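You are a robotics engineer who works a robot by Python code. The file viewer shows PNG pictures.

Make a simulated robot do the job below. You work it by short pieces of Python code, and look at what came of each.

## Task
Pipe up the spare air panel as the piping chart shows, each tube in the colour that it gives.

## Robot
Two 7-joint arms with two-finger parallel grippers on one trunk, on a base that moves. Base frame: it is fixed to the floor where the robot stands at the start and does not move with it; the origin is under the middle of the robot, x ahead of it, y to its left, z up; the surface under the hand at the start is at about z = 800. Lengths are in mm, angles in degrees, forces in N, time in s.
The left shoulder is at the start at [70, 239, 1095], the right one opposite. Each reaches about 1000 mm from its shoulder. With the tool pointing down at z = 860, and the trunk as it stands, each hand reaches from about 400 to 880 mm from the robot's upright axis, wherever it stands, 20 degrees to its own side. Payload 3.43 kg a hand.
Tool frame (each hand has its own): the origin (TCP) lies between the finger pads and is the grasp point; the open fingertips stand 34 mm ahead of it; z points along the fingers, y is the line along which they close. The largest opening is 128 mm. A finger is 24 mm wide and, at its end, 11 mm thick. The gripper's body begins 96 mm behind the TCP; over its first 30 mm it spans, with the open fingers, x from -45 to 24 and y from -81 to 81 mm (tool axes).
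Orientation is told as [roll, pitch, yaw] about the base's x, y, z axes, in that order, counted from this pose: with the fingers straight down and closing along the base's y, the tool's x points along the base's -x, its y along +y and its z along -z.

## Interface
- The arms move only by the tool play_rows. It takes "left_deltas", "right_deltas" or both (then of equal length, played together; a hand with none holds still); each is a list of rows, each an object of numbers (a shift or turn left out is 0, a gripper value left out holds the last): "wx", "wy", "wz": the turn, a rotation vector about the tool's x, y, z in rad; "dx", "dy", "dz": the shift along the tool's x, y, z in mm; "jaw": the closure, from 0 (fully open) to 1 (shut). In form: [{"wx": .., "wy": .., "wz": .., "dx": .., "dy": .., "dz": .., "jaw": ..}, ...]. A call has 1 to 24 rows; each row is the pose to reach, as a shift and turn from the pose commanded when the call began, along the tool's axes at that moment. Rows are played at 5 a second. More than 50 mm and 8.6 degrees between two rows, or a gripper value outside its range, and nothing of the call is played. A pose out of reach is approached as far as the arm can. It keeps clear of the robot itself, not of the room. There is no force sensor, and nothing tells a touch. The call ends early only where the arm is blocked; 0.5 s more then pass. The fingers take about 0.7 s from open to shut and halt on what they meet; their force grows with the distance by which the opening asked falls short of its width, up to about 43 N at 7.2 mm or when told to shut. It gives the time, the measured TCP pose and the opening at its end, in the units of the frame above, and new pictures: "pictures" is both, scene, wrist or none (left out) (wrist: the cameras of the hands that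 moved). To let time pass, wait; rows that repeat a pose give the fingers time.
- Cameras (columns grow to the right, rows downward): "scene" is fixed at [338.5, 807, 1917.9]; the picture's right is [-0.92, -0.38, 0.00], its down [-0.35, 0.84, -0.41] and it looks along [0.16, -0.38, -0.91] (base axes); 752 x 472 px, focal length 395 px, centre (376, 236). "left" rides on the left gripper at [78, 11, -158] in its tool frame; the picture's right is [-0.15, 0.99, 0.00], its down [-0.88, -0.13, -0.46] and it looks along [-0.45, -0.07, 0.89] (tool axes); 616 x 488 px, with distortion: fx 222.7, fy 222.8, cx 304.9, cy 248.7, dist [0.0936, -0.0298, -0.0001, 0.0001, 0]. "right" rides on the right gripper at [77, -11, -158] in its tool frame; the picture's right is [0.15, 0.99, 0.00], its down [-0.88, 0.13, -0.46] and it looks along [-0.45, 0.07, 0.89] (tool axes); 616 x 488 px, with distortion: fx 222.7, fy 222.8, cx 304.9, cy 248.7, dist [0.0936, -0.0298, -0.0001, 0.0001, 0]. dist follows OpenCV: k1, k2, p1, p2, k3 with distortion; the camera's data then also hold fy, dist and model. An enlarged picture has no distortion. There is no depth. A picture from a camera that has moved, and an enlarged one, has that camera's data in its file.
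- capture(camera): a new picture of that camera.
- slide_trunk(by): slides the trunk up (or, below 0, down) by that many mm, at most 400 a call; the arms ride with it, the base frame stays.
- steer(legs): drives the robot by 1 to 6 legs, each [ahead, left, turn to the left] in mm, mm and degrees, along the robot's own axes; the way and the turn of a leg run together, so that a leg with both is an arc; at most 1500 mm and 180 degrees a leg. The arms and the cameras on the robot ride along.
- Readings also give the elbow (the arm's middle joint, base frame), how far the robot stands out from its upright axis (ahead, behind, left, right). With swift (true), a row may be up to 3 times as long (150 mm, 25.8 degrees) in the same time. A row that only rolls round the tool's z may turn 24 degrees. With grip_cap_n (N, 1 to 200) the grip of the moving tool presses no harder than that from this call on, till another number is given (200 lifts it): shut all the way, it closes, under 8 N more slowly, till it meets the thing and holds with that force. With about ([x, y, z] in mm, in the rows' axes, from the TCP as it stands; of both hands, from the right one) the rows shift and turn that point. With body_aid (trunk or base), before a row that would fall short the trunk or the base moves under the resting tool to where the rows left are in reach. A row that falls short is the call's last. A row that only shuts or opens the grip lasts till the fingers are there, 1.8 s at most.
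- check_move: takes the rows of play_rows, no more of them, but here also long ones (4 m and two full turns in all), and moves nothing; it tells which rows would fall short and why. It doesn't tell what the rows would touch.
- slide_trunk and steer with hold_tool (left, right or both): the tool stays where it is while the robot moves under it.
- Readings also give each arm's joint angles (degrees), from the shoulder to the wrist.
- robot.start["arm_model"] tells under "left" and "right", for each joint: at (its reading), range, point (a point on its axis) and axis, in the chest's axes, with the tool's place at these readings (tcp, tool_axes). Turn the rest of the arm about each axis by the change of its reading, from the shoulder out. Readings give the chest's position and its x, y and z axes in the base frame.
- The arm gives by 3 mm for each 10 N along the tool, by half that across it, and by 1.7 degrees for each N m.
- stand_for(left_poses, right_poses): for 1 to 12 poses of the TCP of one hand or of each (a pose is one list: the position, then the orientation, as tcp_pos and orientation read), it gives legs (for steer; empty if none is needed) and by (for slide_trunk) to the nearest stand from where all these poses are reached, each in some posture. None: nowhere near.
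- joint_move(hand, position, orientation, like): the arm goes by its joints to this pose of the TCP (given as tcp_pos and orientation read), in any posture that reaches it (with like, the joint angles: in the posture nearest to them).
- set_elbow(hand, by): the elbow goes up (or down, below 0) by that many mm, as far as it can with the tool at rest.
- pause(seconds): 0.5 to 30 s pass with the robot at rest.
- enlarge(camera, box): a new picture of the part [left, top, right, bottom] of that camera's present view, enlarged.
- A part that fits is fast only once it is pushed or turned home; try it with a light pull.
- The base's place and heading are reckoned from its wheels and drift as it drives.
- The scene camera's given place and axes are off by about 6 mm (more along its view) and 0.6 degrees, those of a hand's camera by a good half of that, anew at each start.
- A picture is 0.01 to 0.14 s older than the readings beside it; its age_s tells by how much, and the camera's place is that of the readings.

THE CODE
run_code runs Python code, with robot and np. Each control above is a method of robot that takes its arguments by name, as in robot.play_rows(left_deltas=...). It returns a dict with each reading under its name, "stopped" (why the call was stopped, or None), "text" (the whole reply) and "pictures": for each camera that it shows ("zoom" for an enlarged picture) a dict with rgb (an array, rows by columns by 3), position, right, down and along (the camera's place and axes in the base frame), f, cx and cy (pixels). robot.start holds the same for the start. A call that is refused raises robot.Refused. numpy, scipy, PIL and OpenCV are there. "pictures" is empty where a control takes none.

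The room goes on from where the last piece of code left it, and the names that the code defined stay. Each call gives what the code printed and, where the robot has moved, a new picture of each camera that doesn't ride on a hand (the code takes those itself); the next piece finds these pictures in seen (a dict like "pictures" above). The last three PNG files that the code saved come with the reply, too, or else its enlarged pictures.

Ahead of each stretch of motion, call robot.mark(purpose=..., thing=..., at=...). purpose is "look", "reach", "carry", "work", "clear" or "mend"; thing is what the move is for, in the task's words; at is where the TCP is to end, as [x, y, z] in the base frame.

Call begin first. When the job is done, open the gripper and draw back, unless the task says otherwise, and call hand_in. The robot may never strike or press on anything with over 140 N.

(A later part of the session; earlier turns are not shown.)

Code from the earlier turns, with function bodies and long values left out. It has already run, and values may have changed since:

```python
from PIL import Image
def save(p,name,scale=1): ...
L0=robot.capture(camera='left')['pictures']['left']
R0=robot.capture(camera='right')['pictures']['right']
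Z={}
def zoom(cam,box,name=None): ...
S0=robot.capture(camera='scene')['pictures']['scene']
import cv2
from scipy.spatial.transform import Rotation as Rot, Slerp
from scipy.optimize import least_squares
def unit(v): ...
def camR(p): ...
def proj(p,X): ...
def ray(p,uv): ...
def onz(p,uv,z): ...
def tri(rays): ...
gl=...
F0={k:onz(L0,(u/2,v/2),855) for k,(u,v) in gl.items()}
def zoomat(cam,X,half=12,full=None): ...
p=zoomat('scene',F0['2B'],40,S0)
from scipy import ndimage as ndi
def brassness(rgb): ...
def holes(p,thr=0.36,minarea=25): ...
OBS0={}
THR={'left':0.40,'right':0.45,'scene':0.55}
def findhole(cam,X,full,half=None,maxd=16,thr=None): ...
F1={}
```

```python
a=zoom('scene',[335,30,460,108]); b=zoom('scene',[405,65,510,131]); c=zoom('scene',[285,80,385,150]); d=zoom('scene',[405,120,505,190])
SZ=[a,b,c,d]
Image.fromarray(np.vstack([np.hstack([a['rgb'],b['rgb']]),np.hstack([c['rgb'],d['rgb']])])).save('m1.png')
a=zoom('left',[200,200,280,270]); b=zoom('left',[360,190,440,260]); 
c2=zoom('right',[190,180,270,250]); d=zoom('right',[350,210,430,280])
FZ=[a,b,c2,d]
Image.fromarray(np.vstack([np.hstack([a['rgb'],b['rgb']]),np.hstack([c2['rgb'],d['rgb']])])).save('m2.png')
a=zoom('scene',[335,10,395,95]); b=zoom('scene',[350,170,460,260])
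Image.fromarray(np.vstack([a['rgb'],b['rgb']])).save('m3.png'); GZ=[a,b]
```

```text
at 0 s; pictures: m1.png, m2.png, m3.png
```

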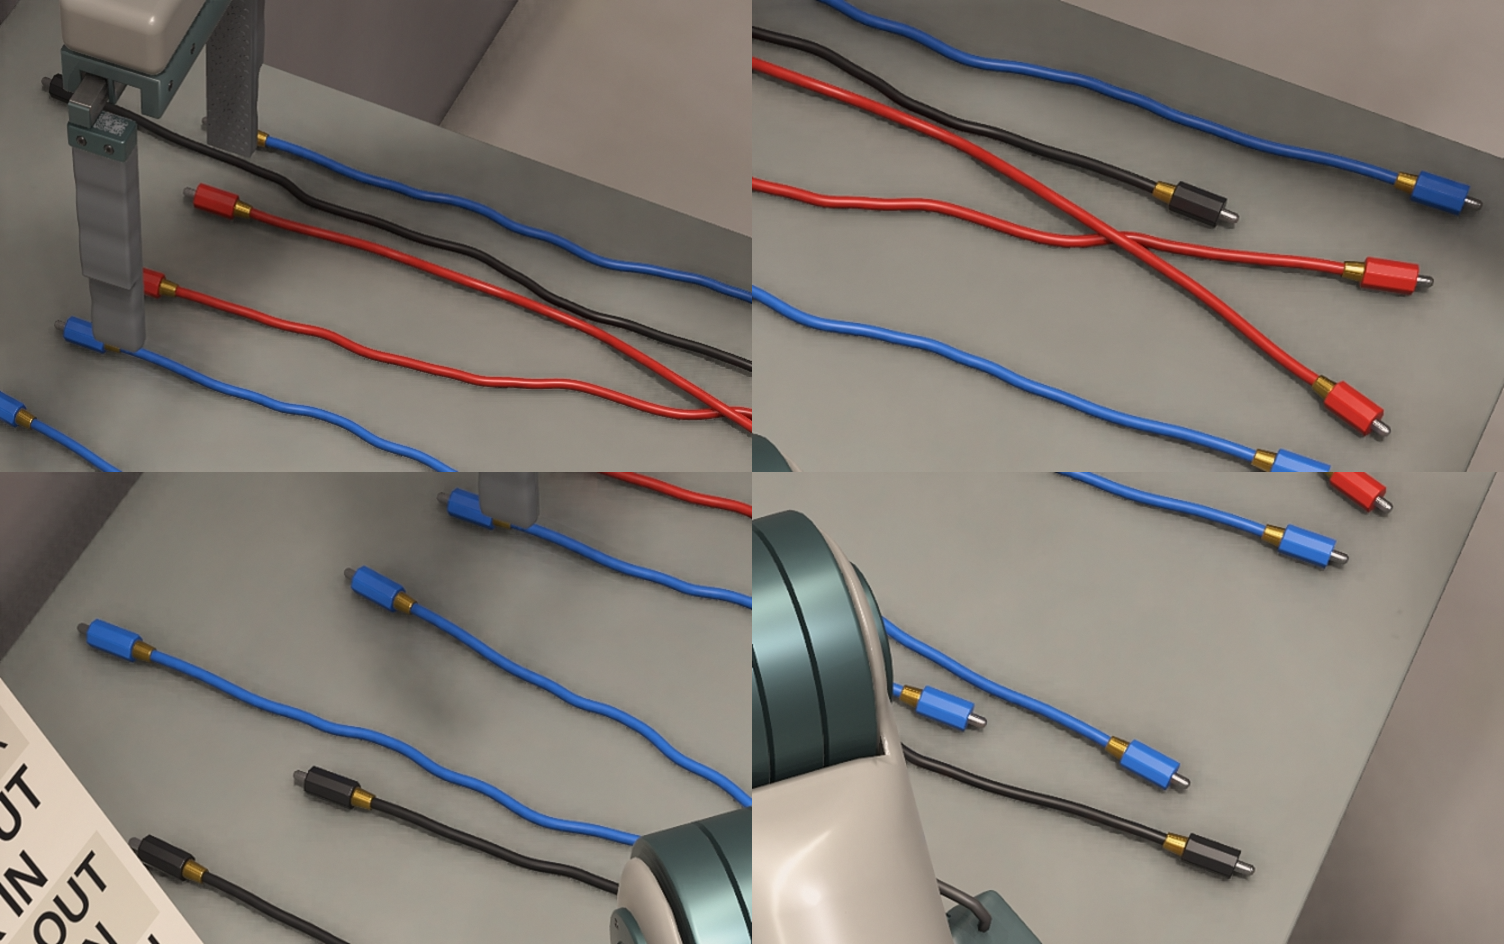

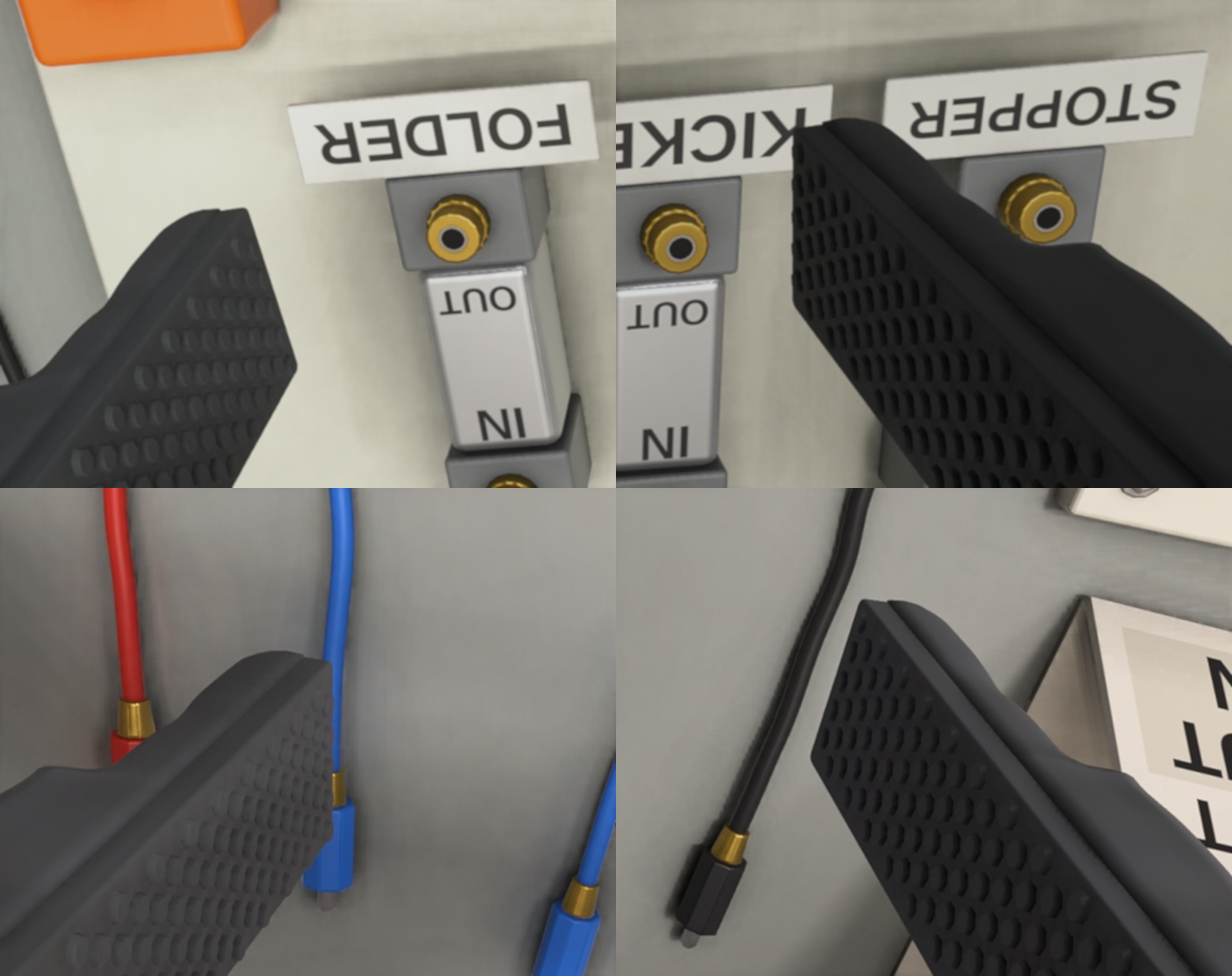

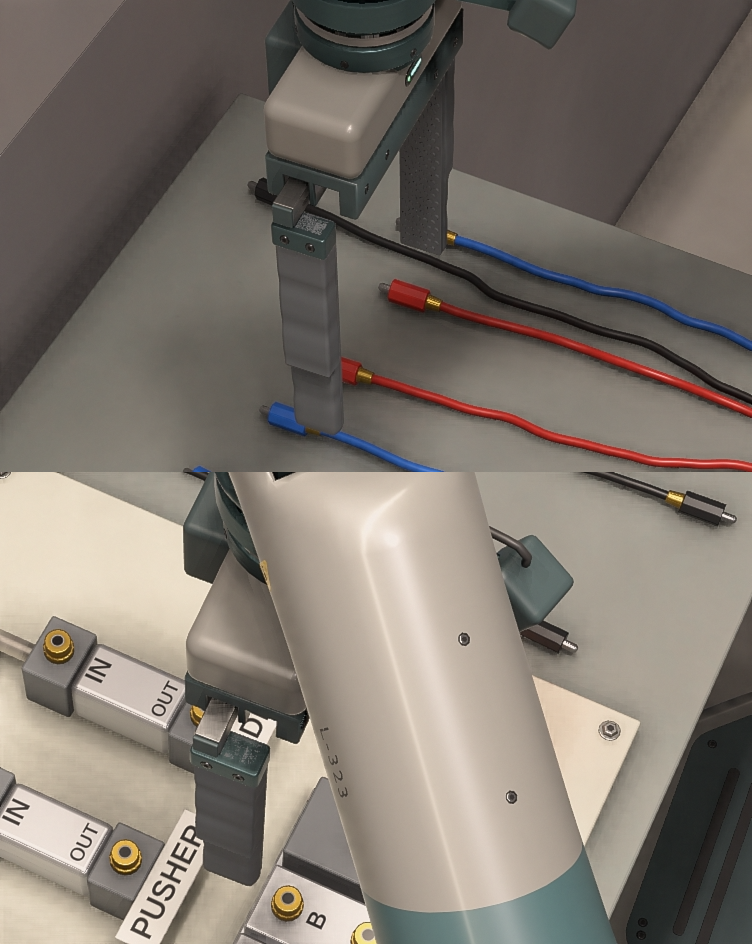

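```python
Rz0=np.diag([-1.,1.,-1.])
def RfromO(o): return Rot.from_euler('xyz',o,degrees=True).as_matrix()@Rz0
def OfromR(R): return Rot.from_matrix(R@Rz0.T).as_euler('xyz',degrees=True)
def pose(rd,h): return np.array(rd[h+'_tcp_pos'],float),RfromO(rd[h+'_orientation'])
st=robot.start
cap=robot.capture(camera='left'); print(cap.keys())
for h,zs,pts in(('left',FZ[:2],[(246,208),(297,367),(177,129),(177,299)]),('right',FZ[2:],[(331,173),(331,350),(246,113),(195,271)])):
    P,R=pose(st,h)
    print(h,'cam in tool',R.T@(zs[0]['position']-P)); print(np.round(R.T@camR(zs[0]),4).tolist())
    for i,(c,uv) in enumerate(zip([(12,-64,34),(-12,-64,34),(12,64,34),(-12,64,34)],pts)):
        p=zs[i//2]; o,d=ray(p,uv); o=R.T@(o-P); d=R.T@d
        print(c,proj(p,P+R@np.array(c,float)),uv,o+d*(34-o[2])/d[2])
# plug ends in scene zooms: (zoom idx, ferrule-centre px, tip px)
PL={'B1n':(1,(1406-752,182),(1480-752,204)),'K1n':(1,(1164-752,192),(1237-752,218)),'R2n':(1,(1354-752,270),(1432-752,282)),'R1n':(1,(1325-752,386),(1389-752,432)),
'B2n':(3,(1273-752,534-472),(1347-752,560-472)),'B3n':(3,(1116-752,747-472),(1188-752,785-472)),'B4n':(3,(910-752,695-472),(985-752,723-472)),'K2n':(3,(1176-752,844-472),(1253-752,871-472)),
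'R1f':(0,(243,209),(184,192)),'B3f':(2,(403,602-472),(345,572-472)),'B4f':(2,(143,651-472),(79,626-472)),'K2f':(2,(362,799-472),(294,775-472))}
for k,(i,a,b) in PL.items():
    A=onz(SZ[i],a,808);B=onz(SZ[i],b,808);print(k,A,B,np.linalg.norm(A-B))
```

```text
dict_keys(['stopped', 'text', 'taken', 'pictures'])
left cam in tool [  78.6    11.33 -157.52]
[[-0.145, -0.8804, -0.4515], [0.9894, -0.129, -0.0662], [0.0001, -0.4563, 0.8898]]
(12, -64, 34) [262.66 194.55] (246, 208) [ 10.47 -66.73  34.  ]
(-12, -64, 34) [312.41 354.13] (297, 367) [-13.65 -66.68  34.  ]
(12, 64, 34) [146.04 125.3 ] (177, 129) [10.95 67.85 34.  ]
(-12, 64, 34) [146.65 299.41] (177, 299) [-12.52  67.98  34.  ]
right cam in tool [  76.26  -11.67 -158.3 ]
[[0.148, -0.8804, -0.4505], [0.989, 0.1318, 0.0675], [-0.0, -0.4555, 0.8902]]
(12, -64, 34) [336.41 175.95] (331, 173) [ 12.28 -64.67  34.  ]
(-12, -64, 34) [335.02 351.37] (331, 350) [-11.88 -64.53  34.  ]
(12, 64, 34) [220.11 109.09] (246, 113) [11.97 67.53 34.  ]
(-12, 64, 34) [169.57 269.82] (195, 271) [-11.66  67.53  34.  ]
B1n [ 344.77 -368.97  808.  ] [ 305.65 -369.09  808.  ] 39.12031704963223
K1n [ 458.15 -314.65  808.  ] [ 418.33 -312.22  808.  ] 39.89638218348296
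R2n [ 353.46 -301.79  808.  ] [ 314.8  -309.31  808.  ] 39.38318322952242
R1n [ 346.33 -224.08  808.  ] [ 309.22 -208.42  808.  ] 40.28212022012214
B2n [ 361.36 -168.8   808.  ] [ 321.18 -167.27  808.  ] 40.21485422282719
B3n [395.77 -10.73 808.  ] [355.79  -2.82 808.  ] 40.753524182349246
B4n [501.48  -0.98 808.  ] [460.96   0.65 808.  ] 40.55341349594048
K2n [350.94  32.5  808.  ] [311.54  32.98 808.  ] 39.409240770356845
R1f [ 807.45 -318.52  808.  ] [ 847.95 -317.76  808.  ] 40.49869664353773
B3f [ 863.81 -108.06  808.  ] [ 901.85 -115.26  808.  ] 38.71130361309411
B4f [978.24 -23.73 808.  ] [1017.96  -26.02  808.  ] 39.784594243358676
K2f [827.81  21.19 808.  ] [867.32  20.58 808.  ] 39.5074673666923
at 0 s; pictures: none, as the robot has not moved
```

```python
def blobs(p,thr,minarea=30):
    b=brassness(p['rgb']); a=p['rgb'].astype(float)+6
    m=(b>thr)&(a[...,1]>0.55*a[...,0])
    m=ndi.binary_fill_holes(ndi.binary_closing(ndi.binary_opening(m,iterations=1),iterations=3))
    lab,n=ndi.label(m); out=[]
    for i in range(1,n+1):
        ys,xs=np.nonzero(lab==i)
        if len(xs)>=minarea:
            hull=cv2.convexHull(np.stack([xs,ys],1).astype(np.int32)); M=cv2.moments(hull)
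            if M['m00']>0: out.append((M['m10']/M['m00']+.5,M['m01']/M['m00']+.5,M['m00']))
    return out
def findferr(cam,X,full,maxd=22,half=None):
    u,v=proj(full,X);H,W=full['rgb'].shape[:2]
    if not(0<u<W and 0<v<H) or np.dot(X-full['position'],full['along'])<0: return None
    p=zoomat(cam,X,half or (22 if cam=='scene' else 30),full); best=None
    for h in blobs(p,THR[cam]):
        o,d=ray(p,h[:2]); e=np.linalg.norm(np.cross(X-o,d))
        ar=h[2]*(np.dot(X-o,p['along'])/p['f'])**2
        if e<maxd and 25<ar<220 and(best is None or e<best[0]): best=(e,p,h,ar)
    return best
FE={k:onz(SZ[i],a,808)+[-14,14,0] for k,(i,a,b) in PL.items()}
for k,uv in {'B1f':(251,399),'K1f':(288,505),'R2f':(409,428),'B2f':(469,449),'K3f':(722,526)}.items(): FE[k]=onz(R0,(uv[0]/2,uv[1]/2),808)
FE['K3n']=onz(L0,(338/2,331/2),808); FE['K4n']=onz(L0,(1088/2,159/2),808); FE['K4f']=onz(Z['tube1.png'],(122,104),808)+[-16,10,0]
OBF={}
for k,X in FE.items():
    OBF[k]={}
    for cam,full in(('left',L0),('scene',S0),('right',R0)):
        b=findferr(cam,X,full)
        if b: OBF[k][cam]=(ray(b[1],b[2][:2]),b[3])
    print(k,*[f"{c} {(v[0][0]+v[0][1]*(808-v[0][0][2])/v[0][1][2])[:2]} a{v[1]:.0f} |" for c,v in OBF[k].items()])
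Image.new('RGB',(8,8)).save('x.png')
```

```text
B1n scene [ 344.86 -368.7 ] a73 |
K1n scene [ 458.26 -315.  ] a74 |
R2n scene [ 352.9  -298.52] a37 |
R1n scene [ 347.05 -223.62] a68 |
B2n scene [ 361.21 -165.66] a33 |
B3n left [382.    -0.68] a103 | scene [395.53 -10.78] a61 |
B4n left [488.4   11.08] a86 | scene [501.25  -0.72] a62 | right [483.66  19.38] a95 |
K2n left [337.2   41.84] a123 | scene [351.41  34.97] a33 |
R1f left [ 796.41 -300.26] a138 | scene [ 807.45 -317.51] a89 | right [ 787.96 -289.37] a102 |
B3f scene [ 863.25 -107.73] a65 | right [842.95 -82.39] a75 |
B4f scene [978.38 -23.39] a68 | right [957.17   1.97] a68 |
K2f scene [828.12  21.11] a74 | right [808.25  44.49] a87 |
B1f left [ 811.39 -362.41] a120 | right [ 801.92 -350.07] a105 |
K1f left [ 922.88 -350.38] a126 | right [ 910.4  -338.86] a73 |
R2f left [ 813.56 -220.82] a129 | scene [ 824.92 -238.09] a84 | right [ 804.91 -211.07] a95 |
B2f right [ 818.04 -154.33] a25 |
K3f right [867.7  119.74] a89 |
K3n left [399.68 165.16] a102 |
K4n left [368.4  824.61] a137 |
K4f scene [861.22 766.33] a87 |
at 0 s; pictures: x.png
```

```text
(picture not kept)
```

```python
ALL={**{k:{c:v[0] for c,v in o.items()} for k,o in OBS0.items()},**{k:{c:v[0] for c,v in o.items() if v[1]>55} for k,o in OBF.items()}}
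keys=[k for k in ALL if len(ALL[k])>=1]
cams=['left','right','scene']
FT={}
for h,zs,pts in(('left',FZ[:2],[(246,208),(297,367),(177,129),(177,299)]),('right',FZ[2:],[(331,173),(331,350),(246,113),(195,271)])):
    FT[h]=[ray(zs[i//2],uv) for i,uv in enumerate(pts)]
def res(x):
    r=[]; cp={c:(x[6*i:6*i+3],Rot.from_rotvec(x[6*i+3:6*i+6]).as_matrix()) for i,c in enumerate(cams)}
    zf,zp,yy,zz=x[18:22]
    for i,c in enumerate(cams):
        s=(2,0.2) if c!='scene' else (6,0.6)
        r+=list(x[6*i:6*i+3]/s[0])+list(np.degrees(x[6*i+3:6*i+6])/s[1])
    for j,k in enumerate(keys):
        X=np.r_[x[22+2*j:24+2*j],zf if k in OBS0 else zp]
        for c,(o,d) in ALL[k].items():
            o2=o+cp[c][0]; d2=cp[c][1]@d
            r+=list(np.cross(X-o2,d2)/(0.15 if k in OBS0 else 0.8))
    for h in FT:
        P,R=pose(st,h)
        for c,(o,d) in zip([(12,-yy,zz),(-12,-yy,zz),(12,yy,zz),(-12,yy,zz)],FT[h]):
            r+=list(np.cross(P+R@np.array(c)-o-cp[h][0],cp[h][1]@d)/0.5)
    r+=[(yy-65)/1.5,(zz-34)/1]
    return np.array(r)
x0=np.r_[np.zeros(18),871,817,65,34,np.concatenate([(F0[k] if k in F0 else FE[k])[:2] for k in keys])]
s=least_squares(res,x0,loss='soft_l1'); x=s.x
cov=np.linalg.inv(s.jac.T@s.jac); sd=np.sqrt(np.diag(cov))
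for i,c in enumerate(cams): print(c,x[6*i:6*i+3],np.degrees(x[6*i+3:6*i+6]))
print(x[18:22],sd[18:22],np.abs(s.fun).max(),np.sqrt((s.fun**2).mean()))
PT={k:np.r_[x[22+2*j:24+2*j],x[18] if k in OBS0 else x[19]] for j,k in enumerate(keys)}
for k in PT: print(k,PT[k])
BA0=x.copy()
```

```text
left [ 0.03 -0.59 -2.3 ] [ 0.03  0.05 -0.21]
right [-0.42 -0.5   1.13] [-0.29 -0.05  0.03]
scene [-5.88  1.52  1.71] [0.41 0.62 0.2 ]
[869.17 812.1   66.41  33.91] [1.64 1.8  0.58 0.96] 1.4451387310810127 0.2522133521999631
SENS [449.61 247.28 869.17]
M [426.16 358.79 869.17]
4A [404.56 415.02 869.17]
3A [407.22 460.04 869.17]
2A [409.82 504.88 869.17]
1A [412.58 549.83 869.17]
4B [452.36 412.23 869.17]
3B [455.05 457.16 869.17]
2B [457.76 502.   869.17]
1B [460.47 546.91 869.17]
P [440.78 603.16 869.17]
REG [471.95 706.45 869.17]
FO [539.04 322.04 869.17]
FI [633.81 316.42 869.17]
PO [545.05 421.79 869.17]
PI [639.72 416.17 869.17]
KO [551.03 521.51 869.17]
KI [645.62 515.77 869.17]
SO [557.   621.25 869.17]
B1n [ 330.93 -347.98  812.1 ]
K1n [ 442.97 -293.59  812.1 ]
R1n [ 332.62 -205.22  812.1 ]
B3n [379.99   5.19 812.1 ]
B4n [484.81  16.3  812.1 ]
K2n [335.97  47.18 812.1 ]
R1f [ 787.16 -291.06  812.1 ]
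B3f [841.71 -84.71 812.1 ]
B4f [954.83  -0.76 812.1 ]
K2f [807.04  41.36 812.1 ]
B1f [ 801.45 -351.85  812.1 ]
K1f [ 910.37 -340.42  812.1 ]
R2f [ 804.15 -212.9   812.1 ]
K3f [865.67 115.89 812.1 ]
K3n [398.02 168.53 812.1 ]
K4n [369.62 819.2  812.1 ]
K4f [839.64 777.78 812.1 ]
at 0 s; pictures: none, as the robot has not moved
```

```python
SC=[BA0[12:15].copy(),Rot.from_rotvec(BA0[15:18]).as_matrix()]
def corr(p,dp,dR):
    q=dict(p); M=dR@camR(p); q['position']=np.array(p['position'])+dp; q['right'],q['down'],q['along']=M.T; return q
def sc(p): return corr(p,*SC)
ZT=804.
S0c=sc(S0); cc=sc(c if False else zoom('scene',[160,85,330,280]))
for n,uv in {'chart front-right':(565,203),'chart front-left':(383,456),'back-left':(259,386)}.items(): print(n,onz(cc,uv,ZT+2))
# ridge: lies over the middle between front and back foot
a=onz(cc,(383,456),ZT+2);b=onz(cc,(259,386),ZT+2)
for z in(1000,1030,1060): print(z,onz(cc,(183,303),z),onz(cc,(427,20),z))
for n,uv in {'near-right':(521,91),'far-left':(100,347),'near-left':(355,471),'far-right':(354,27)}.items(): print('table',n,onz(S0c,uv,ZT))
for uv in[(235,319),(377,393),(457,216),(331,166)]: print('panel',onz(S0c,uv,ZT+5))
for uv in[(493,203),(535,222),(568,290),(565,303),(505,332)]: print('base',onz(S0c,uv,200))
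PLUG={}
for k,(i,a,b) in PL.items():
    A=onz(sc(SZ[i]),a,812);B=onz(sc(SZ[i]),b,812); PLUG[k]=(A,unit(B-A)); print(k,A,np.degrees(np.arctan2(*(B-A)[1::-1])))
t1=sc(Z['tube1.png'])
for k,a,b in(('K4f',(122,104),(84,83)),('K4n',(622,394),(668,420))):
    A=onz(t1,a,812);B=onz(t1,b,812); PLUG[k]=(A,unit(B-A)); print(k,A,np.degrees(np.arctan2(*(B-A)[1::-1])))
save(zoom('scene',[420,170,620,360]),'a.png'); save(zoom('scene',[60,330,420,472]),'b.png')
```

```text
chart front-right [768.77 200.28 806.  ]
chart front-left [814.44 613.99 806.  ]
back-left [1003.96  593.96  806.  ]
1000 [1015.41  580.76 1000.  ] [ 967.25  131.37 1000.  ]
1030 [ 993.14  588.19 1030.  ] [ 946.55  153.46 1030.  ]
1060 [ 970.87  595.62 1060.  ] [ 925.84  175.55 1060.  ]
table near-right [ 246.45 -389.76  804.  ]
table far-left [1080.06  953.74  804.  ]
table near-left [318.72 953.79 804.  ]
table far-right [ 947.25 -453.04  804.  ]
panel [778.62 745.3  809.  ]
panel [337.36 769.56 809.  ]
panel [304.63 195.26 809.  ]
panel [748.26 181.55 809.  ]
base [ 147.41 -278.82  200.  ]
base [ -69.05 -257.3   200.  ]
base [-286.59   18.84  200.  ]
base [-286.51   83.32  200.  ]
base [-74.14 310.19 200.  ]
B1n [ 330.84 -348.34  812.  ] -178.9843855873716
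K1n [ 442.87 -293.33  812.  ] 177.34076049102464
R2n [ 339.22 -282.16  812.  ] -168.2927613160433
R1n [ 331.9  -205.77  812.  ] 157.93251815124273
B2n [ 346.62 -151.11  812.  ] 178.56730378078828
B3n [380.25   5.19 812.  ] 169.4933304217203
B4n [484.95  15.99 812.  ] 178.35030894646488
K2n [335.62  47.39 812.  ] 179.91593712547228
R1f [ 787.02 -292.24  812.  ] 1.8889990002133914
B3f [842.32 -85.18 812.  ] -10.026219855867444
B4f [954.63  -1.09 812.  ] -2.639934681710695
K2f [806.91  41.39 812.  ] -0.25021839172763954
K4f [839.72 777.29 812.  ] -4.06587954348798
K4n [369.71 819.23 812.  ] 175.50118544632542
at 0 s; pictures: a.png, b.png
```

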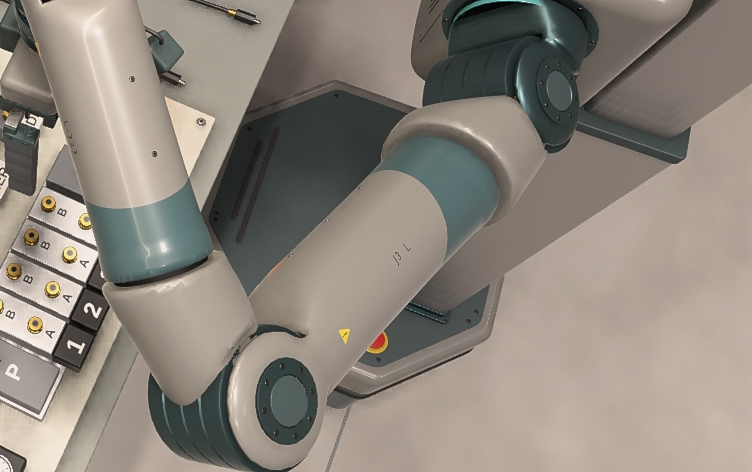

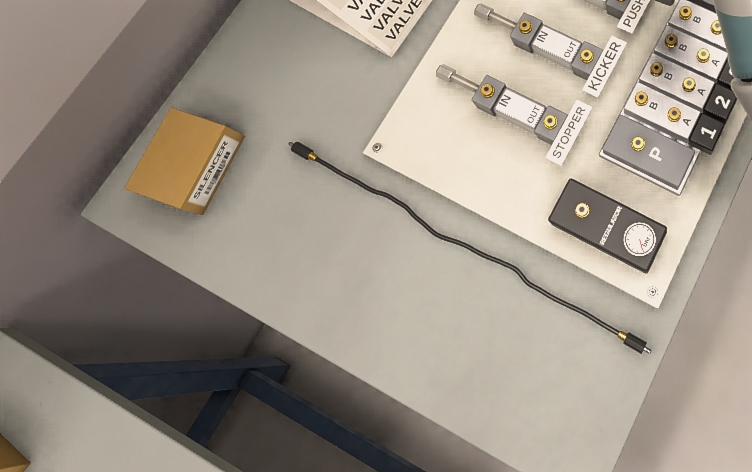

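```python
AM=robot.start['arm_model']
def rod(a,t):
    K=np.array([[0,-a[2],a[1]],[a[2],0,-a[0]],[-a[1],a[0],0]]); return np.eye(3)+np.sin(t)*K+(1-np.cos(t))*K@K
ARM={h:dict(at=np.array(m['at']),rng=np.array(m['range']),pt=np.array(m['point']),ax=np.array([unit(a) for a in m['axis']]),tcp=np.array(m['tcp']),R=np.array(m['tool_axes']).T) for h,m in AM.items()}
def fk(h,q):
    m=ARM[h]; R=np.eye(3); t=np.zeros(3); pts=[];axs=[]
    for i in range(7):
        p=R@m['pt'][i]+t; a=R@m['ax'][i]; pts.append(p);axs.append(a)
        Q=rod(a,np.radians(q[i]-m['at'][i])); R=Q@R; t=Q@(t-p)+p
    return R@m['tcp']+t,R@m['R'],np.array(pts),np.array(axs)
def jac(P,pts,axs): return np.vstack([np.cross(axs,P-pts).T/300,axs.T])
def ik(h,P,R,q0,it=40,qpref=None,k=0.15):
    m=ARM[h]; q=np.array(q0,float); mid=m['rng'].mean(1); hw=(m['rng'][:,1]-m['rng'][:,0])/2
    for n in range(it):
        p,r,pts,axs=fk(h,q); e=np.r_[(P-p)/300,Rot.from_matrix(R@r.T).as_rotvec()]
        J=jac(p,pts,axs); Ji=J.T@np.linalg.inv(J@J.T+1e-3*np.eye(6)); dq=Ji@e
        if n<it-5:
            u=(q-mid)/hw; g=-(u**5*2+u*0.2)
            if qpref is not None: g=g+np.radians(qpref-q)*0.5
            dq+=(np.eye(7)-np.linalg.pinv(J)@J)@g*k
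        s=max(1,np.abs(dq).max()/0.4); q=np.clip(q+np.degrees(dq/s),m['rng'][:,0],m['rng'][:,1])
    p,r,pts,axs=fk(h,q)
    err=np.linalg.norm(P-p)+100*np.linalg.norm(Rot.from_matrix(R@r.T).as_rotvec())
    marg=np.minimum(q-m['rng'][:,0],m['rng'][:,1]-q).min()
    return q,err,marg,pts
for h in ARM: print(h,fk(h,ARM[h]['at'])[0], fk(h,[0,0,0,0,0,0,0])[:2])
def Rgrasp(t,a):
    t=unit([t[0],t[1],0]); d=np.array([0,0,-1.]); a=np.radians(a)
    z=np.sin(a)*t+np.cos(a)*d; x=np.cos(a)*t-np.sin(a)*d
    return np.array([x,np.cross(z,x),z]).T
def Rins(lean,a):
    # lean: heading (deg) from plug toward the hand
    t=np.array([0,0,-1.]); d=-np.array([np.cos(np.radians(lean)),np.sin(np.radians(lean)),0]); a=np.radians(a)
    z=np.sin(a)*t+np.cos(a)*d; x=np.cos(a)*t-np.sin(a)*d
    return np.array([x,np.cross(z,x),z]).T
def tochest(P,R,stand):
    bx,by,bz,hd=stand; Q=rod([0,0,1],np.radians(hd))
    return Q.T@(P-np.array([bx,by,1094+bz]))-[5,0,0],Q.T@R
rng=np.random.default_rng(0)
def sols(h,P,R,stand,n=8):
    p,r=tochest(np.array(P,float),R,stand); out=[]
    for i in range(n):
        q0=np.array([60,40,0,80,0,0,0])+rng.uniform(-1,1,7)*[40,30,80,30,150,90,160]
        q,e,mg,pts=ik(h,p,r,q0)
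        if e<2 and not any(np.abs(q-o[0]).max()<40 for o in out): out.append((q,mg,pts[3]))
    return sorted(out,key=lambda o:-o[1])
import time; t0=time.time()
a=50; stand=(-60,150,150,0)
for name,h,P,R in [('near',"left",[350,-150,835],Rgrasp([-1,0],a)),('far',"right",[830,-150,835],Rgrasp([1,0],a)),('valve',"left",[390,480,915],Rins(180,a)),('cyl',"right",[600,450,915],Rins(-90,a)),('cyl',"right",[600,450,915],Rins(-45,a))]:
    for o in sols(h,P,R,stand): print(name,h,np.round(o[0]),round(o[1]),np.round(o[2]))
print(time.time()-t0)
```

```text
left [447.5 418.8  30.6] (array([   69.77,   239.43, -1000.  ]), array([[-1., -0.,  0.],
       [ 0.,  1.,  0.],
       [-0.,  0., -1.]]))
right [706.5 -31.4 -12.5] (array([   69.9 ,  -239.67, -1000.82]), array([[-1.,  0.,  0.],
       [ 0.,  1.,  0.],
       [-0.,  0., -1.]]))
far right [  67.   32.  -88.   62.   33.  -35. -119.] 53 [ 417. -440. -146.]
far right [  62.   31.  -77.   62. -149.   38.   52.] 15 [ 407. -437. -173.]
far right [ 52. -17.  54.  62. -16. -50. 135.] 6 [ 408. -138. -238.]
far right [ 73. -22. 102.  62. 150.  40. -78.] 1 [ 457. -113. -123.]
cyl right [ 68. -12. -72.  50.  82. -59. -38.] 11 [ 452. -122. -145.]
cyl right [  83.  -12. -108.   50.  -56.   40.  136.] 11 [ 475. -122.  -55.]
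1.930422306060791
at 0 s; pictures: none, as the robot has not moved
```

```python
# fast analytic-ish feasibility: sweep the elbow circle
def swivel_sols(h,p,r,nphi=36):
    """p,r in chest frame. returns list of (phi,q) for both wrist flips (spherical shoulder/wrist model)"""
    sg=1 if h=='left' else -1
    S=np.array([65.5,237.5 if sg>0 else -241.3,0.6]); W=p-r[:,2]*236.
    L1,L2=429.7,338.; v=W-S; D=np.linalg.norm(v)
    if D>=L1+L2-1 or D<250: return []
    n=v/D; a=(L1*L1-L2*L2+D*D)/(2*D); rr=np.sqrt(L1*L1-a*a)
    e1=unit(np.array([0,0,-1.])-n*(-n[2])); e2=np.cross(n,e1)*sg
    out=[]
    for phi in np.linspace(-180,180,nphi,endpoint=False):
        E=S+a*n+rr*(np.cos(np.radians(phi))*e1+np.sin(np.radians(phi))*e2)
        out.append((phi,E,W,S))
    return out
for h in ARM:
    P,R,pts,axs=fk(h,np.zeros(7)); print(h); print(pts); print(axs)
```

```text
left
[[  65.5   161.4     0.9 ]
 [  65.48  237.5     1.05]
 [  66.05  237.73 -127.56]
 [  99.97  238.21 -427.28]
 [  67.79  238.52 -535.15]
 [  68.74  238.95 -763.99]
 [  69.01  239.04 -819.  ]]
[[ 0. -1. -0.]
 [ 1.  0.  0.]
 [-0. -0.  1.]
 [-0. -1. -0.]
 [-0. -0.  1.]
 [ 0. -1. -0.]
 [-0. -0.  1.]]
right
[[  65.5  -165.2     0.3 ]
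 [  65.53 -241.3     0.16]
 [  66.09 -241.16 -128.41]
 [ 100.07 -240.68 -428.11]
 [  67.86 -240.49 -535.93]
 [  68.86 -240.1  -764.82]
 [  69.15 -240.   -819.82]]
[[ 0. -1. -0.]
 [-1.  0. -0.]
 [ 0.  0. -1.]
 [-0. -1. -0.]
 [ 0.  0. -1.]
 [-0. -1. -0.]
 [ 0.  0. -1.]]
at 0 s; pictures: none, as the robot has not moved
```

```python
Ry=lambda t: rod([0,1,0],t)
U0=np.array([32.5,0,-428.4]); F0v=np.array([-32.5,0,-336.7])
_q4=np.radians(np.linspace(11,150,400)); _D=np.array([np.linalg.norm(U0+Ry(-t)@F0v) for t in _q4])
PHI=np.radians(np.arange(-180,180,6.))
def aik(h,p,r):
    sg=1 if h=='left' else -1
    S=np.array([67,237.8 if sg>0 else -241.0,0.6]); W=p-r[:,2]*236.; v=W-S; D=np.linalg.norm(v)
    if D>_D[0] or D<_D[-1]: return None
    q4=np.interp(D,_D[::-1],_q4[::-1]); w=U0+Ry(-q4)@F0v; n=v/D; n0=w/np.linalg.norm(w)
    b0=unit(U0-n0*(U0@n0)); A0=np.array([n0,b0,np.cross(n0,b0)]).T
    e1=unit(np.array([0,0,-1.])+n*n[2]); e2=-np.cross(n,e1)*sg
    if e2[1]*sg<0 and n[0]>0: e2=-e2
    b=np.cos(PHI)[:,None]*e1+np.sin(PHI)[:,None]*e2
    A=np.stack([np.tile(n,(len(b),1)),b,np.cross(n,b)],2); Rs=A@A0.T
    e=Rot.from_matrix(Rs).as_euler('YXZ',degrees=True)
    Rw=np.transpose(Rs@Ry(-q4),(0,2,1))@(r@Rz0.T)
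    f=Rot.from_matrix(Rw).as_euler('ZYZ',degrees=True)
    wrap=lambda x:(x+180)%360-180
    Q=[]
    for sh in(0,1):
        ee=e if sh==0 else np.stack([wrap(e[:,0]+180),wrap(180-e[:,1]),wrap(e[:,2]+180)],1)
        for fl in(0,1):
            ff=f if fl==0 else np.stack([wrap(f[:,0]+180),-f[:,1],wrap(f[:,2]+180)],1)
            Q.append(np.stack([-ee[:,0],sg*ee[:,1],sg*ee[:,2],np.full(len(e),np.degrees(q4)),sg*ff[:,0],-ff[:,1],sg*ff[:,2]],1))
    Q=np.array(Q); rg=ARM[h]['rng']; mg=np.minimum(Q-rg[:,0],rg[:,1]-Q).min(2)
    return Q,mg,S+Rs@U0,W
import warnings; warnings.simplefilter('ignore')
for h in ARM:
    Q,mg,E,W=aik(h,ARM[h]['tcp'],ARM[h]['R']); i=np.unravel_index(np.abs(Q-ARM[h]['at']).sum(2).argmin(),mg.shape); print(h,Q[i],i,np.degrees(PHI[i[1]]),ARM[h]['at'])
def best(h,P,R,stand,flip=None):
    p,r=tochest(np.array(P,float),R,stand); o=aik(h,p,r)
    if o is None: return -99,None
    Q,mg,E,W=o; mg=mg.copy()
    mg[:,E[:,2]+1094+stand[2]<ZT+110]=-98
    mg[2:]=-98
    if flip is not None: mg[1-flip]=-98
    i=np.unravel_index(mg.argmax(),mg.shape); return mg[i],(Q[i],np.degrees(PHI[i[1]]),E[i[1]])
def table(h,R,z,bz,xs,ys,flip=None):
    print('   y:',' '.join(f'{y:5d}' for y in ys))
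    for x in xs: print(f'{x:5d}',' '.join(f'{best(h,[x,y,z],R,(0,0,bz,0),flip)[0]:5.0f}' for y in ys))
ys=range(-500,501,100)
for a in(45,55):
  for bz in(0,150,300):
    print('near grasp left a',a,'bz',bz); table('left',Rgrasp([-1,0],a),832,bz,range(250,551,100),ys)
```

```text
left [ 118.08   67.47  -80.98  110.2   113.99 -117.92   49.6 ] (np.int64(0), np.int64(42)) 72.0 [ 123.37   67.65  -88.35  110.04  114.63 -115.3    48.18]
right [ 104.32    6.87  -78.56   56.11  -85.4   108.3  -128.56] (np.int64(1), np.int64(44)) 84.0 [ 104.32    6.64  -79.11   55.51  -85.13  108.08 -128.95]
near grasp left a 45 bz 0
   y:  -500  -400  -300  -200  -100     0   100   200   300   400   500
  250   -99   -18    -0    13    26    21    13     8     9    14    20
  350   -99   -99    -2    14    27    37    30    26    23    15    18
  450   -99   -99   -99     9    23    31    29    25    19    14    19
  550   -99   -99   -99   -99    12    20    19    17    15    14    19
near grasp left a 45 bz 150
   y:  -500  -400  -300  -200  -100     0   100   200   300   400   500
  250   -99   -25    -1    14    27    32    24    20    21    25    22
  350   -99   -99    -6    12    26    37    35    31    28    25    23
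  450   -99   -99   -99     5    21    31    31    27    25    23    21
  550   -99   -99   -99   -99   -99    21    23    22    19    17    20
near grasp left a 45 bz 300
   y:  -500  -400  -300  -200  -100     0   100   200   300   400   500
  250   -99   -99    -8    11    26    37    39    36    36    36    36
  350   -99   -99   -99     5    21    33    36    35    32    32    31
  450   -99   -99   -99   -99    11    26    31    30    29    28    26
  550   -99   -99   -99   -99   -99   -99   -99    21    20   -99   -99
near grasp left a 55 bz 0
   y:  -500  -400  -300  -200  -100     0   100   200   300   400   500
  250   -99   -20    -0    14    27    26    18    15    15    12    20
  350   -99   -99    -4    13    26    34    32    25    20    11    19
  450   -99   -99   -99     6    20    25    23    20    14    12    20
  550   -99   -99   -99   -99    -0     9    11    10     8    11     9
near grasp left a 55 bz 150
   y:  -500  -400  -300  -200  -100     0   100   200   300   400   500
  250   -99   -99    -2    13    27    38    31    28    27    22    19
  350   -99   -99   -15    10    24    34    31    29    25    21    18
  450   -99   -99   -99   -99    16    26    25    22    19    17    22
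  550   -99   -99   -99   -99   -99     5    12    13    12    11   -99
near grasp left a 55 bz 300
   y:  -500  -400  -300  -200  -100     0   100   200   300   400   500
  250   -99   -99   -99     8    23    35    35    35    33    30    29
  350   -99   -99   -99   -99    17    29    32    30    28    25    25
  450   -99   -99   -99   -99   -99    18    24    23    21    20    19
  550   -99   -99   -99   -99   -99   -99   -99   -99   -99   -99   -99
at 0 s; pictures: none, as the robot has not moved
```

```python
ys=range(-400,401,100)
a=50;bz=150
for fl in(0,1):
    print('=== flip',fl)
    print('near grasp left'); table('left',Rgrasp([-1,0],a),832,bz,range(300,601,100),ys,fl)
    print('valve ins left lean180'); table('left',Rins(180,a),915,bz,range(400,701,100),ys,fl)
    print('valve ins left lean135'); table('left',Rins(135,a),915,bz,range(400,701,100),ys,fl)
    print('ins left lean90'); table('left',Rins(90,a),915,bz,range(400,801,100),ys,fl)
    print('far grasp right'); table('right',Rgrasp([1,0],a),832,bz,range(700,1001,100),ys,fl)
    print('cyl ins right -90'); table('right',Rins(-90,a),915,bz,range(400,801,100),ys,fl)
    print('cyl ins right -50'); table('right',Rins(-50,a),915,bz,range(400,801,100),ys,fl)
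```

```text
=== flip 0
near grasp left
   y:  -400  -300  -200  -100     0   100   200   300   400
  300   -99    -3    13    27    37    35    32    27    23
  400   -99   -99     8    23    32    31    28    25    22
  500   -99   -99   -99    12    23    23    23    19    17
  600   -99   -99   -99   -99   -99     2     8     7   -99
valve ins left lean180
   y:  -400  -300  -200  -100     0   100   200   300   400
  400   -18    -5     3     9     4   -99   -99   -99    -5
  500   -17    -1    11    19    14     5     1     2     7
  600   -21    -0    14    25    28    21    17    17    22
  700   -99    -5    12    26    38    38    35    35    39
valve ins left lean135
   y:  -400  -300  -200  -100     0   100   200   300   400
  400    -2    10    20     7    -2   -99   -99     1    12
  500     1    14    27    20    11     8     9    14    24
  600    -0    15    28    35    28    24    25    30    39
  700    -9    11    26    39    46    43    44    49    57
ins left lean90
   y:  -400  -300  -200  -100     0   100   200   300   400
  400     7    20    27    17    10     9    12    19    30
  500     7    21    34    32    27    25    28    35    45
  600     1    18    31    44    46    45    47    47    42
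  700   -99     7    24    37    48    54    49    42    35
  800   -99   -99   -99    16    32    37    32   -99   -99
far grasp right
   y:  -400  -300  -200  -100     0   100   200   300   400
  700    43    39    38    42    38    25    11    -8   -99
  800    58    58    56    45    33    20     2   -99   -99
  900    42    52    45    35    22   -99   -99   -99   -99
 1000   -99   -99   -99   -99   -99   -99   -99   -99   -99
cyl ins right -90
   y:  -400  -300  -200  -100     0   100   200   300   400
  400    30    19    11     9    10    17    27    20     6
  500    45    34    28    25    27    33    34    20     6
  600    42    48    47    45    46    44    31    17     0
  700    35    42    49    54    47    36    23     6   -99
  800   -99   -99    32    37    32    14   -99   -99   -99
cyl ins right -50
   y:  -400  -300  -200  -100     0   100   200   300   400
  400    33    31    26    25    28    35    29    16     1
  500    32    38    42    44    47    39    26    12    -8
  600    25    30    34    38    41    32    18   -99   -99
  700   -99    16    23    27    28   -99   -99   -99   -99
  800   -99   -99   -99   -99   -99   -99   -99   -99   -99
=== flip 1
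near grasp left
   y:  -400  -300  -200  -100     0   100   200   300   400
  300   -99    -3    13    27    37    35    32    27    23
  400   -99   -99     8    23    32    31    28    25    22
  500   -99   -99   -99    12    23    23    23    19    15
  600   -99   -99   -99   -99   -99     2     8     7   -99
valve ins left lean180
   y:  -400  -300  -200  -100     0   100   200   300   400
  400   -18    -5     3     9     4   -99   -99   -99    -5
  500   -17    -1    11    19    14     5     1     2     7
  600   -21    -0    14    24    25    19    14    15    22
  700   -99    -5    12    25    28    24    21    22    28
valve ins left lean135
   y:  -400  -300  -200  -100     0   100   200   300   400
  400    -2    10    16     7    -2   -99   -99     1    12
  500     1    14    20    16    11     8     9    14    22
  600    -0    15    27    24    26    24    25    13    25
  700    -9    11    26    37    37    29    16    24    31
ins left lean90
   y:  -400  -300  -200  -100     0   100   200   300   400
  400     7    19    27    17    10     9    12    19    30
  500     4    11    16    13    20    25    28    35    45
  600     1    16    24    26    32    41    47    54    49
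  700   -99     7    24    37    47    53    53    48    41
  800   -99   -99   -99    16    32    37    32   -99   -99
far grasp right
   y:  -400  -300  -200  -100     0   100   200   300   400
  700     7    -3    -4     4    12    16     9    -8   -99
  800    13     5     4    10    16    17     2   -99   -99
  900    33    20    19    23    21   -99   -99   -99   -99
 1000   -99   -99   -99   -99   -99   -99   -99   -99   -99
cyl ins right -90
   y:  -400  -300  -200  -100     0   100   200   300   400
  400    30    19    11     9    10    17    27    18     6
  500    45    34    28    25    20    13    16    11     4
  600    49    53    47    41    31    26    24    16     0
  700    41    48    53    53    47    36    23     6   -99
  800   -99   -99    32    37    32    14   -99   -99   -99
cyl ins right -50
   y:  -400  -300  -200  -100     0   100   200   300   400
  400    33    31    26    25    28    35    29    16     1
  500    32    38    42    44    47    39    26    12    -8
  600    25    32    37    42    44    32    18   -99   -99
  700   -99    16    26    30    28   -99   -99   -99   -99
  800   -99   -99   -99   -99   -99   -99   -99   -99   -99
at 0 s; pictures: none, as the robot has not moved
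```

```python
PT['SI']=PT['SO']+PT['KI']-PT['KO']
def tip_in_tool(a,sA=-12.5,hA=6.5,stem=9.):
    a=np.radians(a); t=np.array([np.cos(a),0,np.sin(a)]); d=np.array([-np.sin(a),0,np.cos(a)])
    return np.array([-12,0,34.])-hA*d+(-sA+stem)*t
def Pins(X,R,a,up=0): return np.array(X)+[0,0,up]-R@tip_in_tool(a)
def score(h,P,R,stand):
    p,r=tochest(np.array(P,float),R,stand); o=aik(h,p,r)
    if o is None: return -99
    Q,mg,E,W=o; m=mg[0].copy(); ph=np.degrees(PHI)
    m[(ph<20)|(ph>125)|(E[:,2]+1094+stand[2]<ZT+150)]=-98
    m=np.sort(m)[::-1]; return min(m[2],Q[0,0,3]-15)
a=50
JOBS=[('1B',170,'KI',-80),('4B',170,'PI',-80),('2B',160,'FI',-80),('1A',170,'KO',-80),('2A',160,'FO',-80),('SO',90,'3B',-165),('SI',90,'3A',-165),('REG',120,'P',-160),('M',160,'SENS',-110)]
for bz in(50,120,200):
  print('bz',bz)
  for l,ll,r_,rl in JOBS:
    res_=[]
    for bx in range(-220,-40,40):
        for dy in range(-150,151,50):
            by=(PT[l][1]+PT[r_][1])/2+dy
            Rl=Rins(ll,a);Rr=Rins(rl,a); s_=(bx,by,bz,0)
            res_.append((min(score('left',Pins(PT[l],Rl,a,u),Rl,s_) for u in(-9,120)),min(score('right',Pins(PT[r_],Rr,a,u),Rr,s_) for u in(-9,120)),bx,round(by)))
    res_.sort(key=lambda t:-min(t[:2])); print(l,r_,[tuple(int(v) for v in t) for t in res_[:3]])
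```

```text
bz 50
1B KI [(21, 21, -140, 581), (21, 27, -100, 631), (21, 26, -100, 681)]
4B PI [(25, 25, -140, 514), (22, 29, -100, 514), (22, 25, -140, 464)]
2B FI [(17, 21, -140, 509), (15, 22, -100, 559), (21, 15, -140, 559)]
1A KO [(26, 27, -220, 586), (29, 26, -220, 636), (26, 28, -180, 636)]
2A FO [(22, 23, -220, 513), (27, 20, -220, 563), (20, 24, -180, 563)]
SO 3B [(29, 29, -180, 389), (28, 31, -220, 439), (32, 27, -220, 489)]
SI 3A [(25, 17, -140, 388), (28, 12, -100, 388), (27, 12, -140, 438)]
REG P [(44, 33, -220, 505), (42, 31, -220, 555), (36, 30, -180, 505)]
M SENS [(33, 46, -220, 453), (28, 44, -220, 403), (27, 38, -180, 453)]
bz 120
1B KI [(21, 29, -100, 681), (20, 31, -100, 631), (17, 31, -60, 681)]
4B PI [(22, 32, -100, 514), (21, 19, -140, 464), (25, 19, -140, 514)]
2B FI [(16, 16, -140, 509), (15, 26, -100, 559), (12, 20, -140, 459)]
1A KO [(25, 32, -180, 636), (26, 25, -220, 586), (29, 24, -220, 636)]
2A FO [(21, 25, -220, 513), (19, 28, -180, 563), (26, 19, -220, 563)]
SO 3B [(32, 30, -220, 439), (32, 29, -180, 389), (27, 35, -220, 389)]
SI 3A [(19, 16, -140, 388), (32, 11, -100, 388), (25, 11, -140, 438)]
REG P [(43, 34, -220, 505), (41, 30, -220, 555), (35, 29, -180, 505)]
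M SENS [(32, 45, -220, 453), (27, 43, -220, 403), (26, 37, -180, 453)]
bz 200
1B KI [(22, 27, -100, 631), (21, 24, -100, 681), (18, 35, -60, 681)]
4B PI [(23, 30, -100, 514), (18, 39, -60, 514), (18, 28, -100, 564)]
2B FI [(16, 22, -100, 559), (11, 28, -100, 509), (11, 32, -60, 559)]
1A KO [(27, 34, -180, 636), (22, 32, -180, 686), (21, 39, -140, 636)]
2A FO [(21, 30, -180, 563), (19, 18, -220, 463), (17, 20, -220, 413)]
SO 3B [(36, 30, -180, 389), (26, 28, -220, 489), (27, 25, -220, 539)]
SI 3A [(30, 13, -100, 388), (11, 12, -140, 438), (38, 8, -60, 388)]
REG P [(45, 34, -220, 505), (43, 32, -220, 555), (36, 30, -180, 505)]
M SENS [(34, 46, -220, 453), (29, 44, -220, 403), (27, 38, -180, 453)]
at 0 s; pictures: none, as the robot has not moved
```

```python
from scipy.interpolate import PchipInterpolator, CubicSpline
RD=dict(robot.start); LOG=[]
def upd(r):
    for k,v in r.items():
        if k not in('pictures','text'): RD[k]=v
    if r.get('stopped'): print('STOPPED:',r['stopped'])
    return r
def cur(h): return pose(RD,h)
def show():
    for h in('left','right'): print(h,RD[h+'_tcp_pos'],RD[h+'_orientation'],'gap',RD[h+'_finger_gap'],'q',RD[h+'_joint angles'],'elbow',RD[h+'_elbow'])
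    print('base',RD['robot x, y, heading'],'chest',RD['chest position'],'t',RD['t'])
def gap2jaw(g): return float(np.clip(1-g/128.,0,1))
def dense(P0,R0_,wps,n=40,smooth=True):
    Ps=[P0]+[np.array(w[0],float) for w in wps]; Rs=[R0_]+[w[1] for w in wps]
    P=[];Q=[]
    for i in range(len(wps)):
        sl=Slerp([0,1],Rot.from_matrix([Rs[i],Rs[i+1]])); u=np.linspace(0,1,n,endpoint=False)
        P+=list(Ps[i]+u[:,None]*(Ps[i+1]-Ps[i])); Q+=list(sl(u).as_quat())
    P.append(Ps[-1]);Q.append(Rot.from_matrix(Rs[-1]).as_quat()); P=np.array(P);Q=np.array(Q)
    for i in range(1,len(Q)):
        if Q[i]@Q[i-1]<0: Q[i]*=-1
    if smooth and len(wps)>1:
        k=n//4
        def sm(A):
            E=np.vstack([2*A[0]-A[k:0:-1],A,2*A[-1]-A[-2:-k-2:-1]]); return np.array([np.convolve(E[:,j],np.ones(2*k+1)/(2*k+1),'valid') for j in range(A.shape[1])]).T
        P=sm(P);Q=sm(Q)
    return P,Rot.from_quat(Q)
def plan(paths,v=44.,w=8.0,ease=True,nmin=1):
    """paths: {hand:[(P,R),...]} with equal numbers of waypoints -> {hand:[(P,R) per row]}"""
    D={h:dense(*cur(h),wp) for h,wp in paths.items()}
    c=np.max([np.maximum(np.linalg.norm(np.diff(P,axis=0),axis=1)/v,np.degrees((R[1:]*R[:-1].inv()).magnitude())/w) for P,R in D.values()],0)+1e-9
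    s=np.r_[0,np.cumsum(c)]; T=s[-1]
    if ease and T>1.5:
        n=max(int(np.ceil(T+1.0)),nmin); wt=np.ones(n); wt[0]=.55; wt[-1]=.45
    else: n=max(int(np.ceil(T)),nmin); wt=np.ones(n)
    ss=np.cumsum(wt)/wt.sum()*T; idx=np.interp(ss,s,np.arange(len(s)))
    out={}
    for h,(P,R) in D.items():
        sl=Slerp(np.arange(len(P)),R)
        out[h]=[(np.array([np.interp(i,np.arange(len(P)),P[:,j]) for j in range(3)]),sl(min(i,len(P)-1)).as_matrix()) for i in idx]
    return out
def torows(seq,P0,R0_,jaw=None):
    rows=[]
    for i,(P,R) in enumerate(seq):
        d=R0_.T@(P-P0); wv=Rot.from_matrix(R0_.T@R).as_rotvec()
        r=dict(dx=float(d[0]),dy=float(d[1]),dz=float(d[2]),wx=float(wv[0]),wy=float(wv[1]),wz=float(wv[2]))
        if jaw is not None and jaw[i] is not None: r['jaw']=float(jaw[i])
        rows.append(r)
    return rows
def check(paths,**k):
    pl=plan(paths,**k); n=len(next(iter(pl.values()))); ii=np.unique(np.round(np.linspace(0,n-1,min(n,24))).astype(int))
    r=robot.check_move(**{h+'_deltas':torows([s[i] for i in ii],*cur(h)) for h,s in pl.items()}); print(n,'rows:',r['text']); return r
def move(paths,gaps=None,gapat=0,**k):
    pl=plan(paths,**k); n=len(next(iter(pl.values()))); start={h:cur(h) for h in pl}
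    nch=int(np.ceil(n/24)); cuts=np.round(np.linspace(0,n,nch+1)).astype(int)
    for a_,b_ in zip(cuts[:-1],cuts[1:]):
        kw={}
        for h,s in pl.items():
            jw=[gap2jaw(gaps[h]) if gaps and h in gaps and i>=gapat else None for i in range(a_,b_)]
            kw[h+'_deltas']=torows(s[a_:b_],*start[h],jw); start[h]=s[b_-1]
        r=upd(robot.play_rows(**kw))
        if r.get('stopped'): print(r['text']); return False
    for h,s in pl.items():
        P,R=cur(h); e=P-s[-1][0]; er=np.degrees(Rot.from_matrix(R@s[-1][1].T).as_rotvec())
        if np.linalg.norm(e)>1.5 or np.linalg.norm(er)>0.7: print('off',h,e,er)
    return True
def mark(p,thing,at): robot.mark(purpose=p,thing=thing,at=[float(round(v,1)) for v in at])
A=50.
def Pgrasp(F,t,R,a=None,sA=-12.5,hA=6.5):
    # F: ferrule centre on the axis, t: toward the tip; tip = F+40 t
    return F+40*t-R@tip_in_tool(a or A,sA,hA)
F,t=PLUG['K2n']; Rl=Rgrasp(t,A); Pl=Pgrasp(F,t,Rl); print(Pl,OfromR(Rl))
F,t=PLUG['K2f']; Rr=Rgrasp(t,A); Pr=Pgrasp(F,t,Rr); print(Pr,OfromR(Rr))
check({'left':[(Pl+[40,60,110],Rl),(Pl+[10,0,50],Rl),(Pl,Rl)]})
print(best('right',Pr+[-20,-190,170],Rr,(0,0,0,0),0),best('right',Pr,Rr,(0,0,0,0),0),best('left',Pl,Rl,(0,0,0,0),0))
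```

```text
[335.45  47.39 836.55] [-0.   50.   -0.08]
[807.08  41.39 836.55] [  0.    50.   179.75]
13 rows: every row is in reach
(np.float64(43.98954776308598), (array([ 105.42,   31.98, -102.61,  100.01,   52.95,  -67.71, -100.78]), np.float64(102.0), array([ 435.37, -441.  ,   94.86]))) (np.float64(30.89821782210236), (array([ 78.52,   7.9 , -89.02,  79.78,  29.78, -74.81, -99.57]), np.float64(84.0), array([ 487.33, -267.68,  -84.21]))) (np.float64(30.839898868488817), (array([  85.4 ,   23.06, -101.3 ,  110.56,  131.65,  -84.16,   80.91]), np.float64(96.00000000000001), array([471.84, 376.25, -38.35])))
at 0 s; pictures: scene
```

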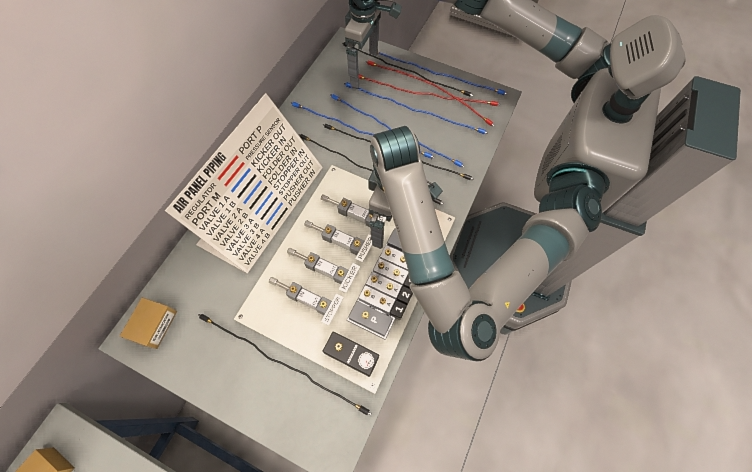

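```python
Pw=Pr+[-10,-190,170]
mark('reach','black tube, far end',Pw)
try:
    r=upd(robot.joint_move(hand='right',position=[float(v) for v in Pw],orientation=[float(v) for v in OfromR(Rr)],like=[100,25,-95,97,48,-68,-101]))
    print(r['text'])
except robot.Refused as e: print('refused',e)
```

```text
t: 6.1
left_tcp_pos: [456.2, 422.4, 1119.6]
left_orientation: [-0.1, 0.0, 0.0]
left_finger_gap: 127.8
left_joint angles: [123.2, 67.8, -88.4, 110.0, 114.6, -115.3, 48.0]
left_elbow: [229.9, 622.8, 1201.4]
right_tcp_pos: [796.4, -148.5, 1006.1]
right_orientation: [0.1, 49.8, -179.9]
right_finger_gap: 128.0
right_joint angles: [101.2, 32.4, -96.3, 98.4, 51.5, -70.4, -105.2]
right_elbow: [443.8, -440.0, 1167.9]
trunk travel left (down, up): [-575.0, 365.0]
robot x, y, heading: [-1.3, 1.9, 0.2]
stands out: [831.0, 299.0, 699.0, 514.0]
chest position: [4.0, 0.9, 1095.3]
chest axes: [[1.0, 0.0, -0.0038], [0.0, 1.0, -0.001], [0.0038, 0.001, 1.0]]
at 6 s; pictures: scene
```

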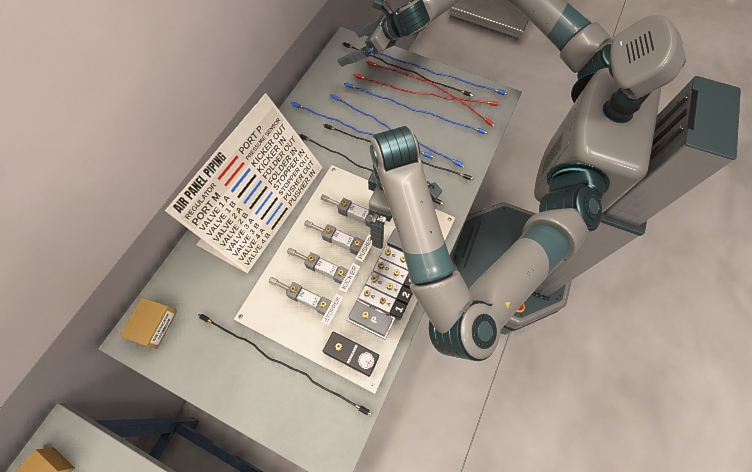

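```python
def full(cam): return robot.capture(camera=cam)['pictures'][cam]
VIEWS=[]; STAND=0
def addview(cam,fullp,obs):
    # obs: {id:(o,d)} raw rays in the reported frame
    VIEWS.append(dict(cam=cam,stand=STAND,pos=np.array(fullp['position'],float),R=camR(fullp),obs={k:v[1] for k,v in obs.items()},tool=(cur(cam) if cam!='scene' else None)))
for c_,fp in(('left',L0),('right',R0),('scene',S0)):
    addview(c_,fp,{k:o[c_] for k,o in ALL.items() if c_ in o})
VIEWS[1]['tool']=pose(robot.start,'right'); VIEWS[0]['tool']=pose(robot.start,'left')
for k in PLUG:
    if k not in PT: PT[k]=PLUG[k][0]
PT['B2f']=np.array([817,-156,812.])
def collect(cam,names,maxd=12):
    fp=full(cam); o={}
    for k in names:
        b=findhole(cam,PT[k],fp,maxd=maxd) if k in F0 else findferr(cam,PT[k],fp,maxd=maxd)
        if b: o[k]=ray(b[1],b[2][:2]); print(k,round(b[0],1),round(b[3],1),end=' | ')
    print(); addview(cam,fp,o); return fp
fp=collect('right',['B3f','B4f','K2f','K3f','R1f','R2f','B1f','K1f','B2f']); save(fp,'r.png',1.5)
Pre=Pl+[12,0,55]
mark('reach','black tube, near end',Pl)
move({'left':[(Pl+[50,70,130],Rl),(Pre,Rl)]},gaps={'left':34})
show()
fp=full('left'); save(fp,'l.png',1.5)
pz=zoomat('left',PLUG['K2n'][0]+[-15,0,0],45,fp); save(pz,'lz.png',2)
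```

```text
B3f 3.9 77.9 | B4f 4.7 82.2 | K3f 4.8 106.9 | R1f 4.2 88.1 | R2f 4.2 85.7 | K1f 7.9 32.1 | B2f 6.5 79.2 | 
off left [ 0.45 -2.39  0.05] [0.13 0.   0.23]
left [347.9, 45.0, 891.6] [0.2, 50.0, 0.3] gap 33.9 q [96.6, 22.0, -106.1, 110.5, 141.4, -82.2, 77.1] elbow [476.0, 368.6, 1130.8]
right [796.8, -149.3, 1005.9] [0.1, 49.9, 180.0] gap 128.0 q [101.4, 32.5, -96.2, 98.5, 51.6, -70.5, -105.2] elbow [441.9, -439.4, 1165.9]
base [-1.3, 1.9, 0.2] chest [5.3, -1.5, 1093.6] t 9.4
at 9 s; pictures: scene, r.png, l.png, lz.png
```

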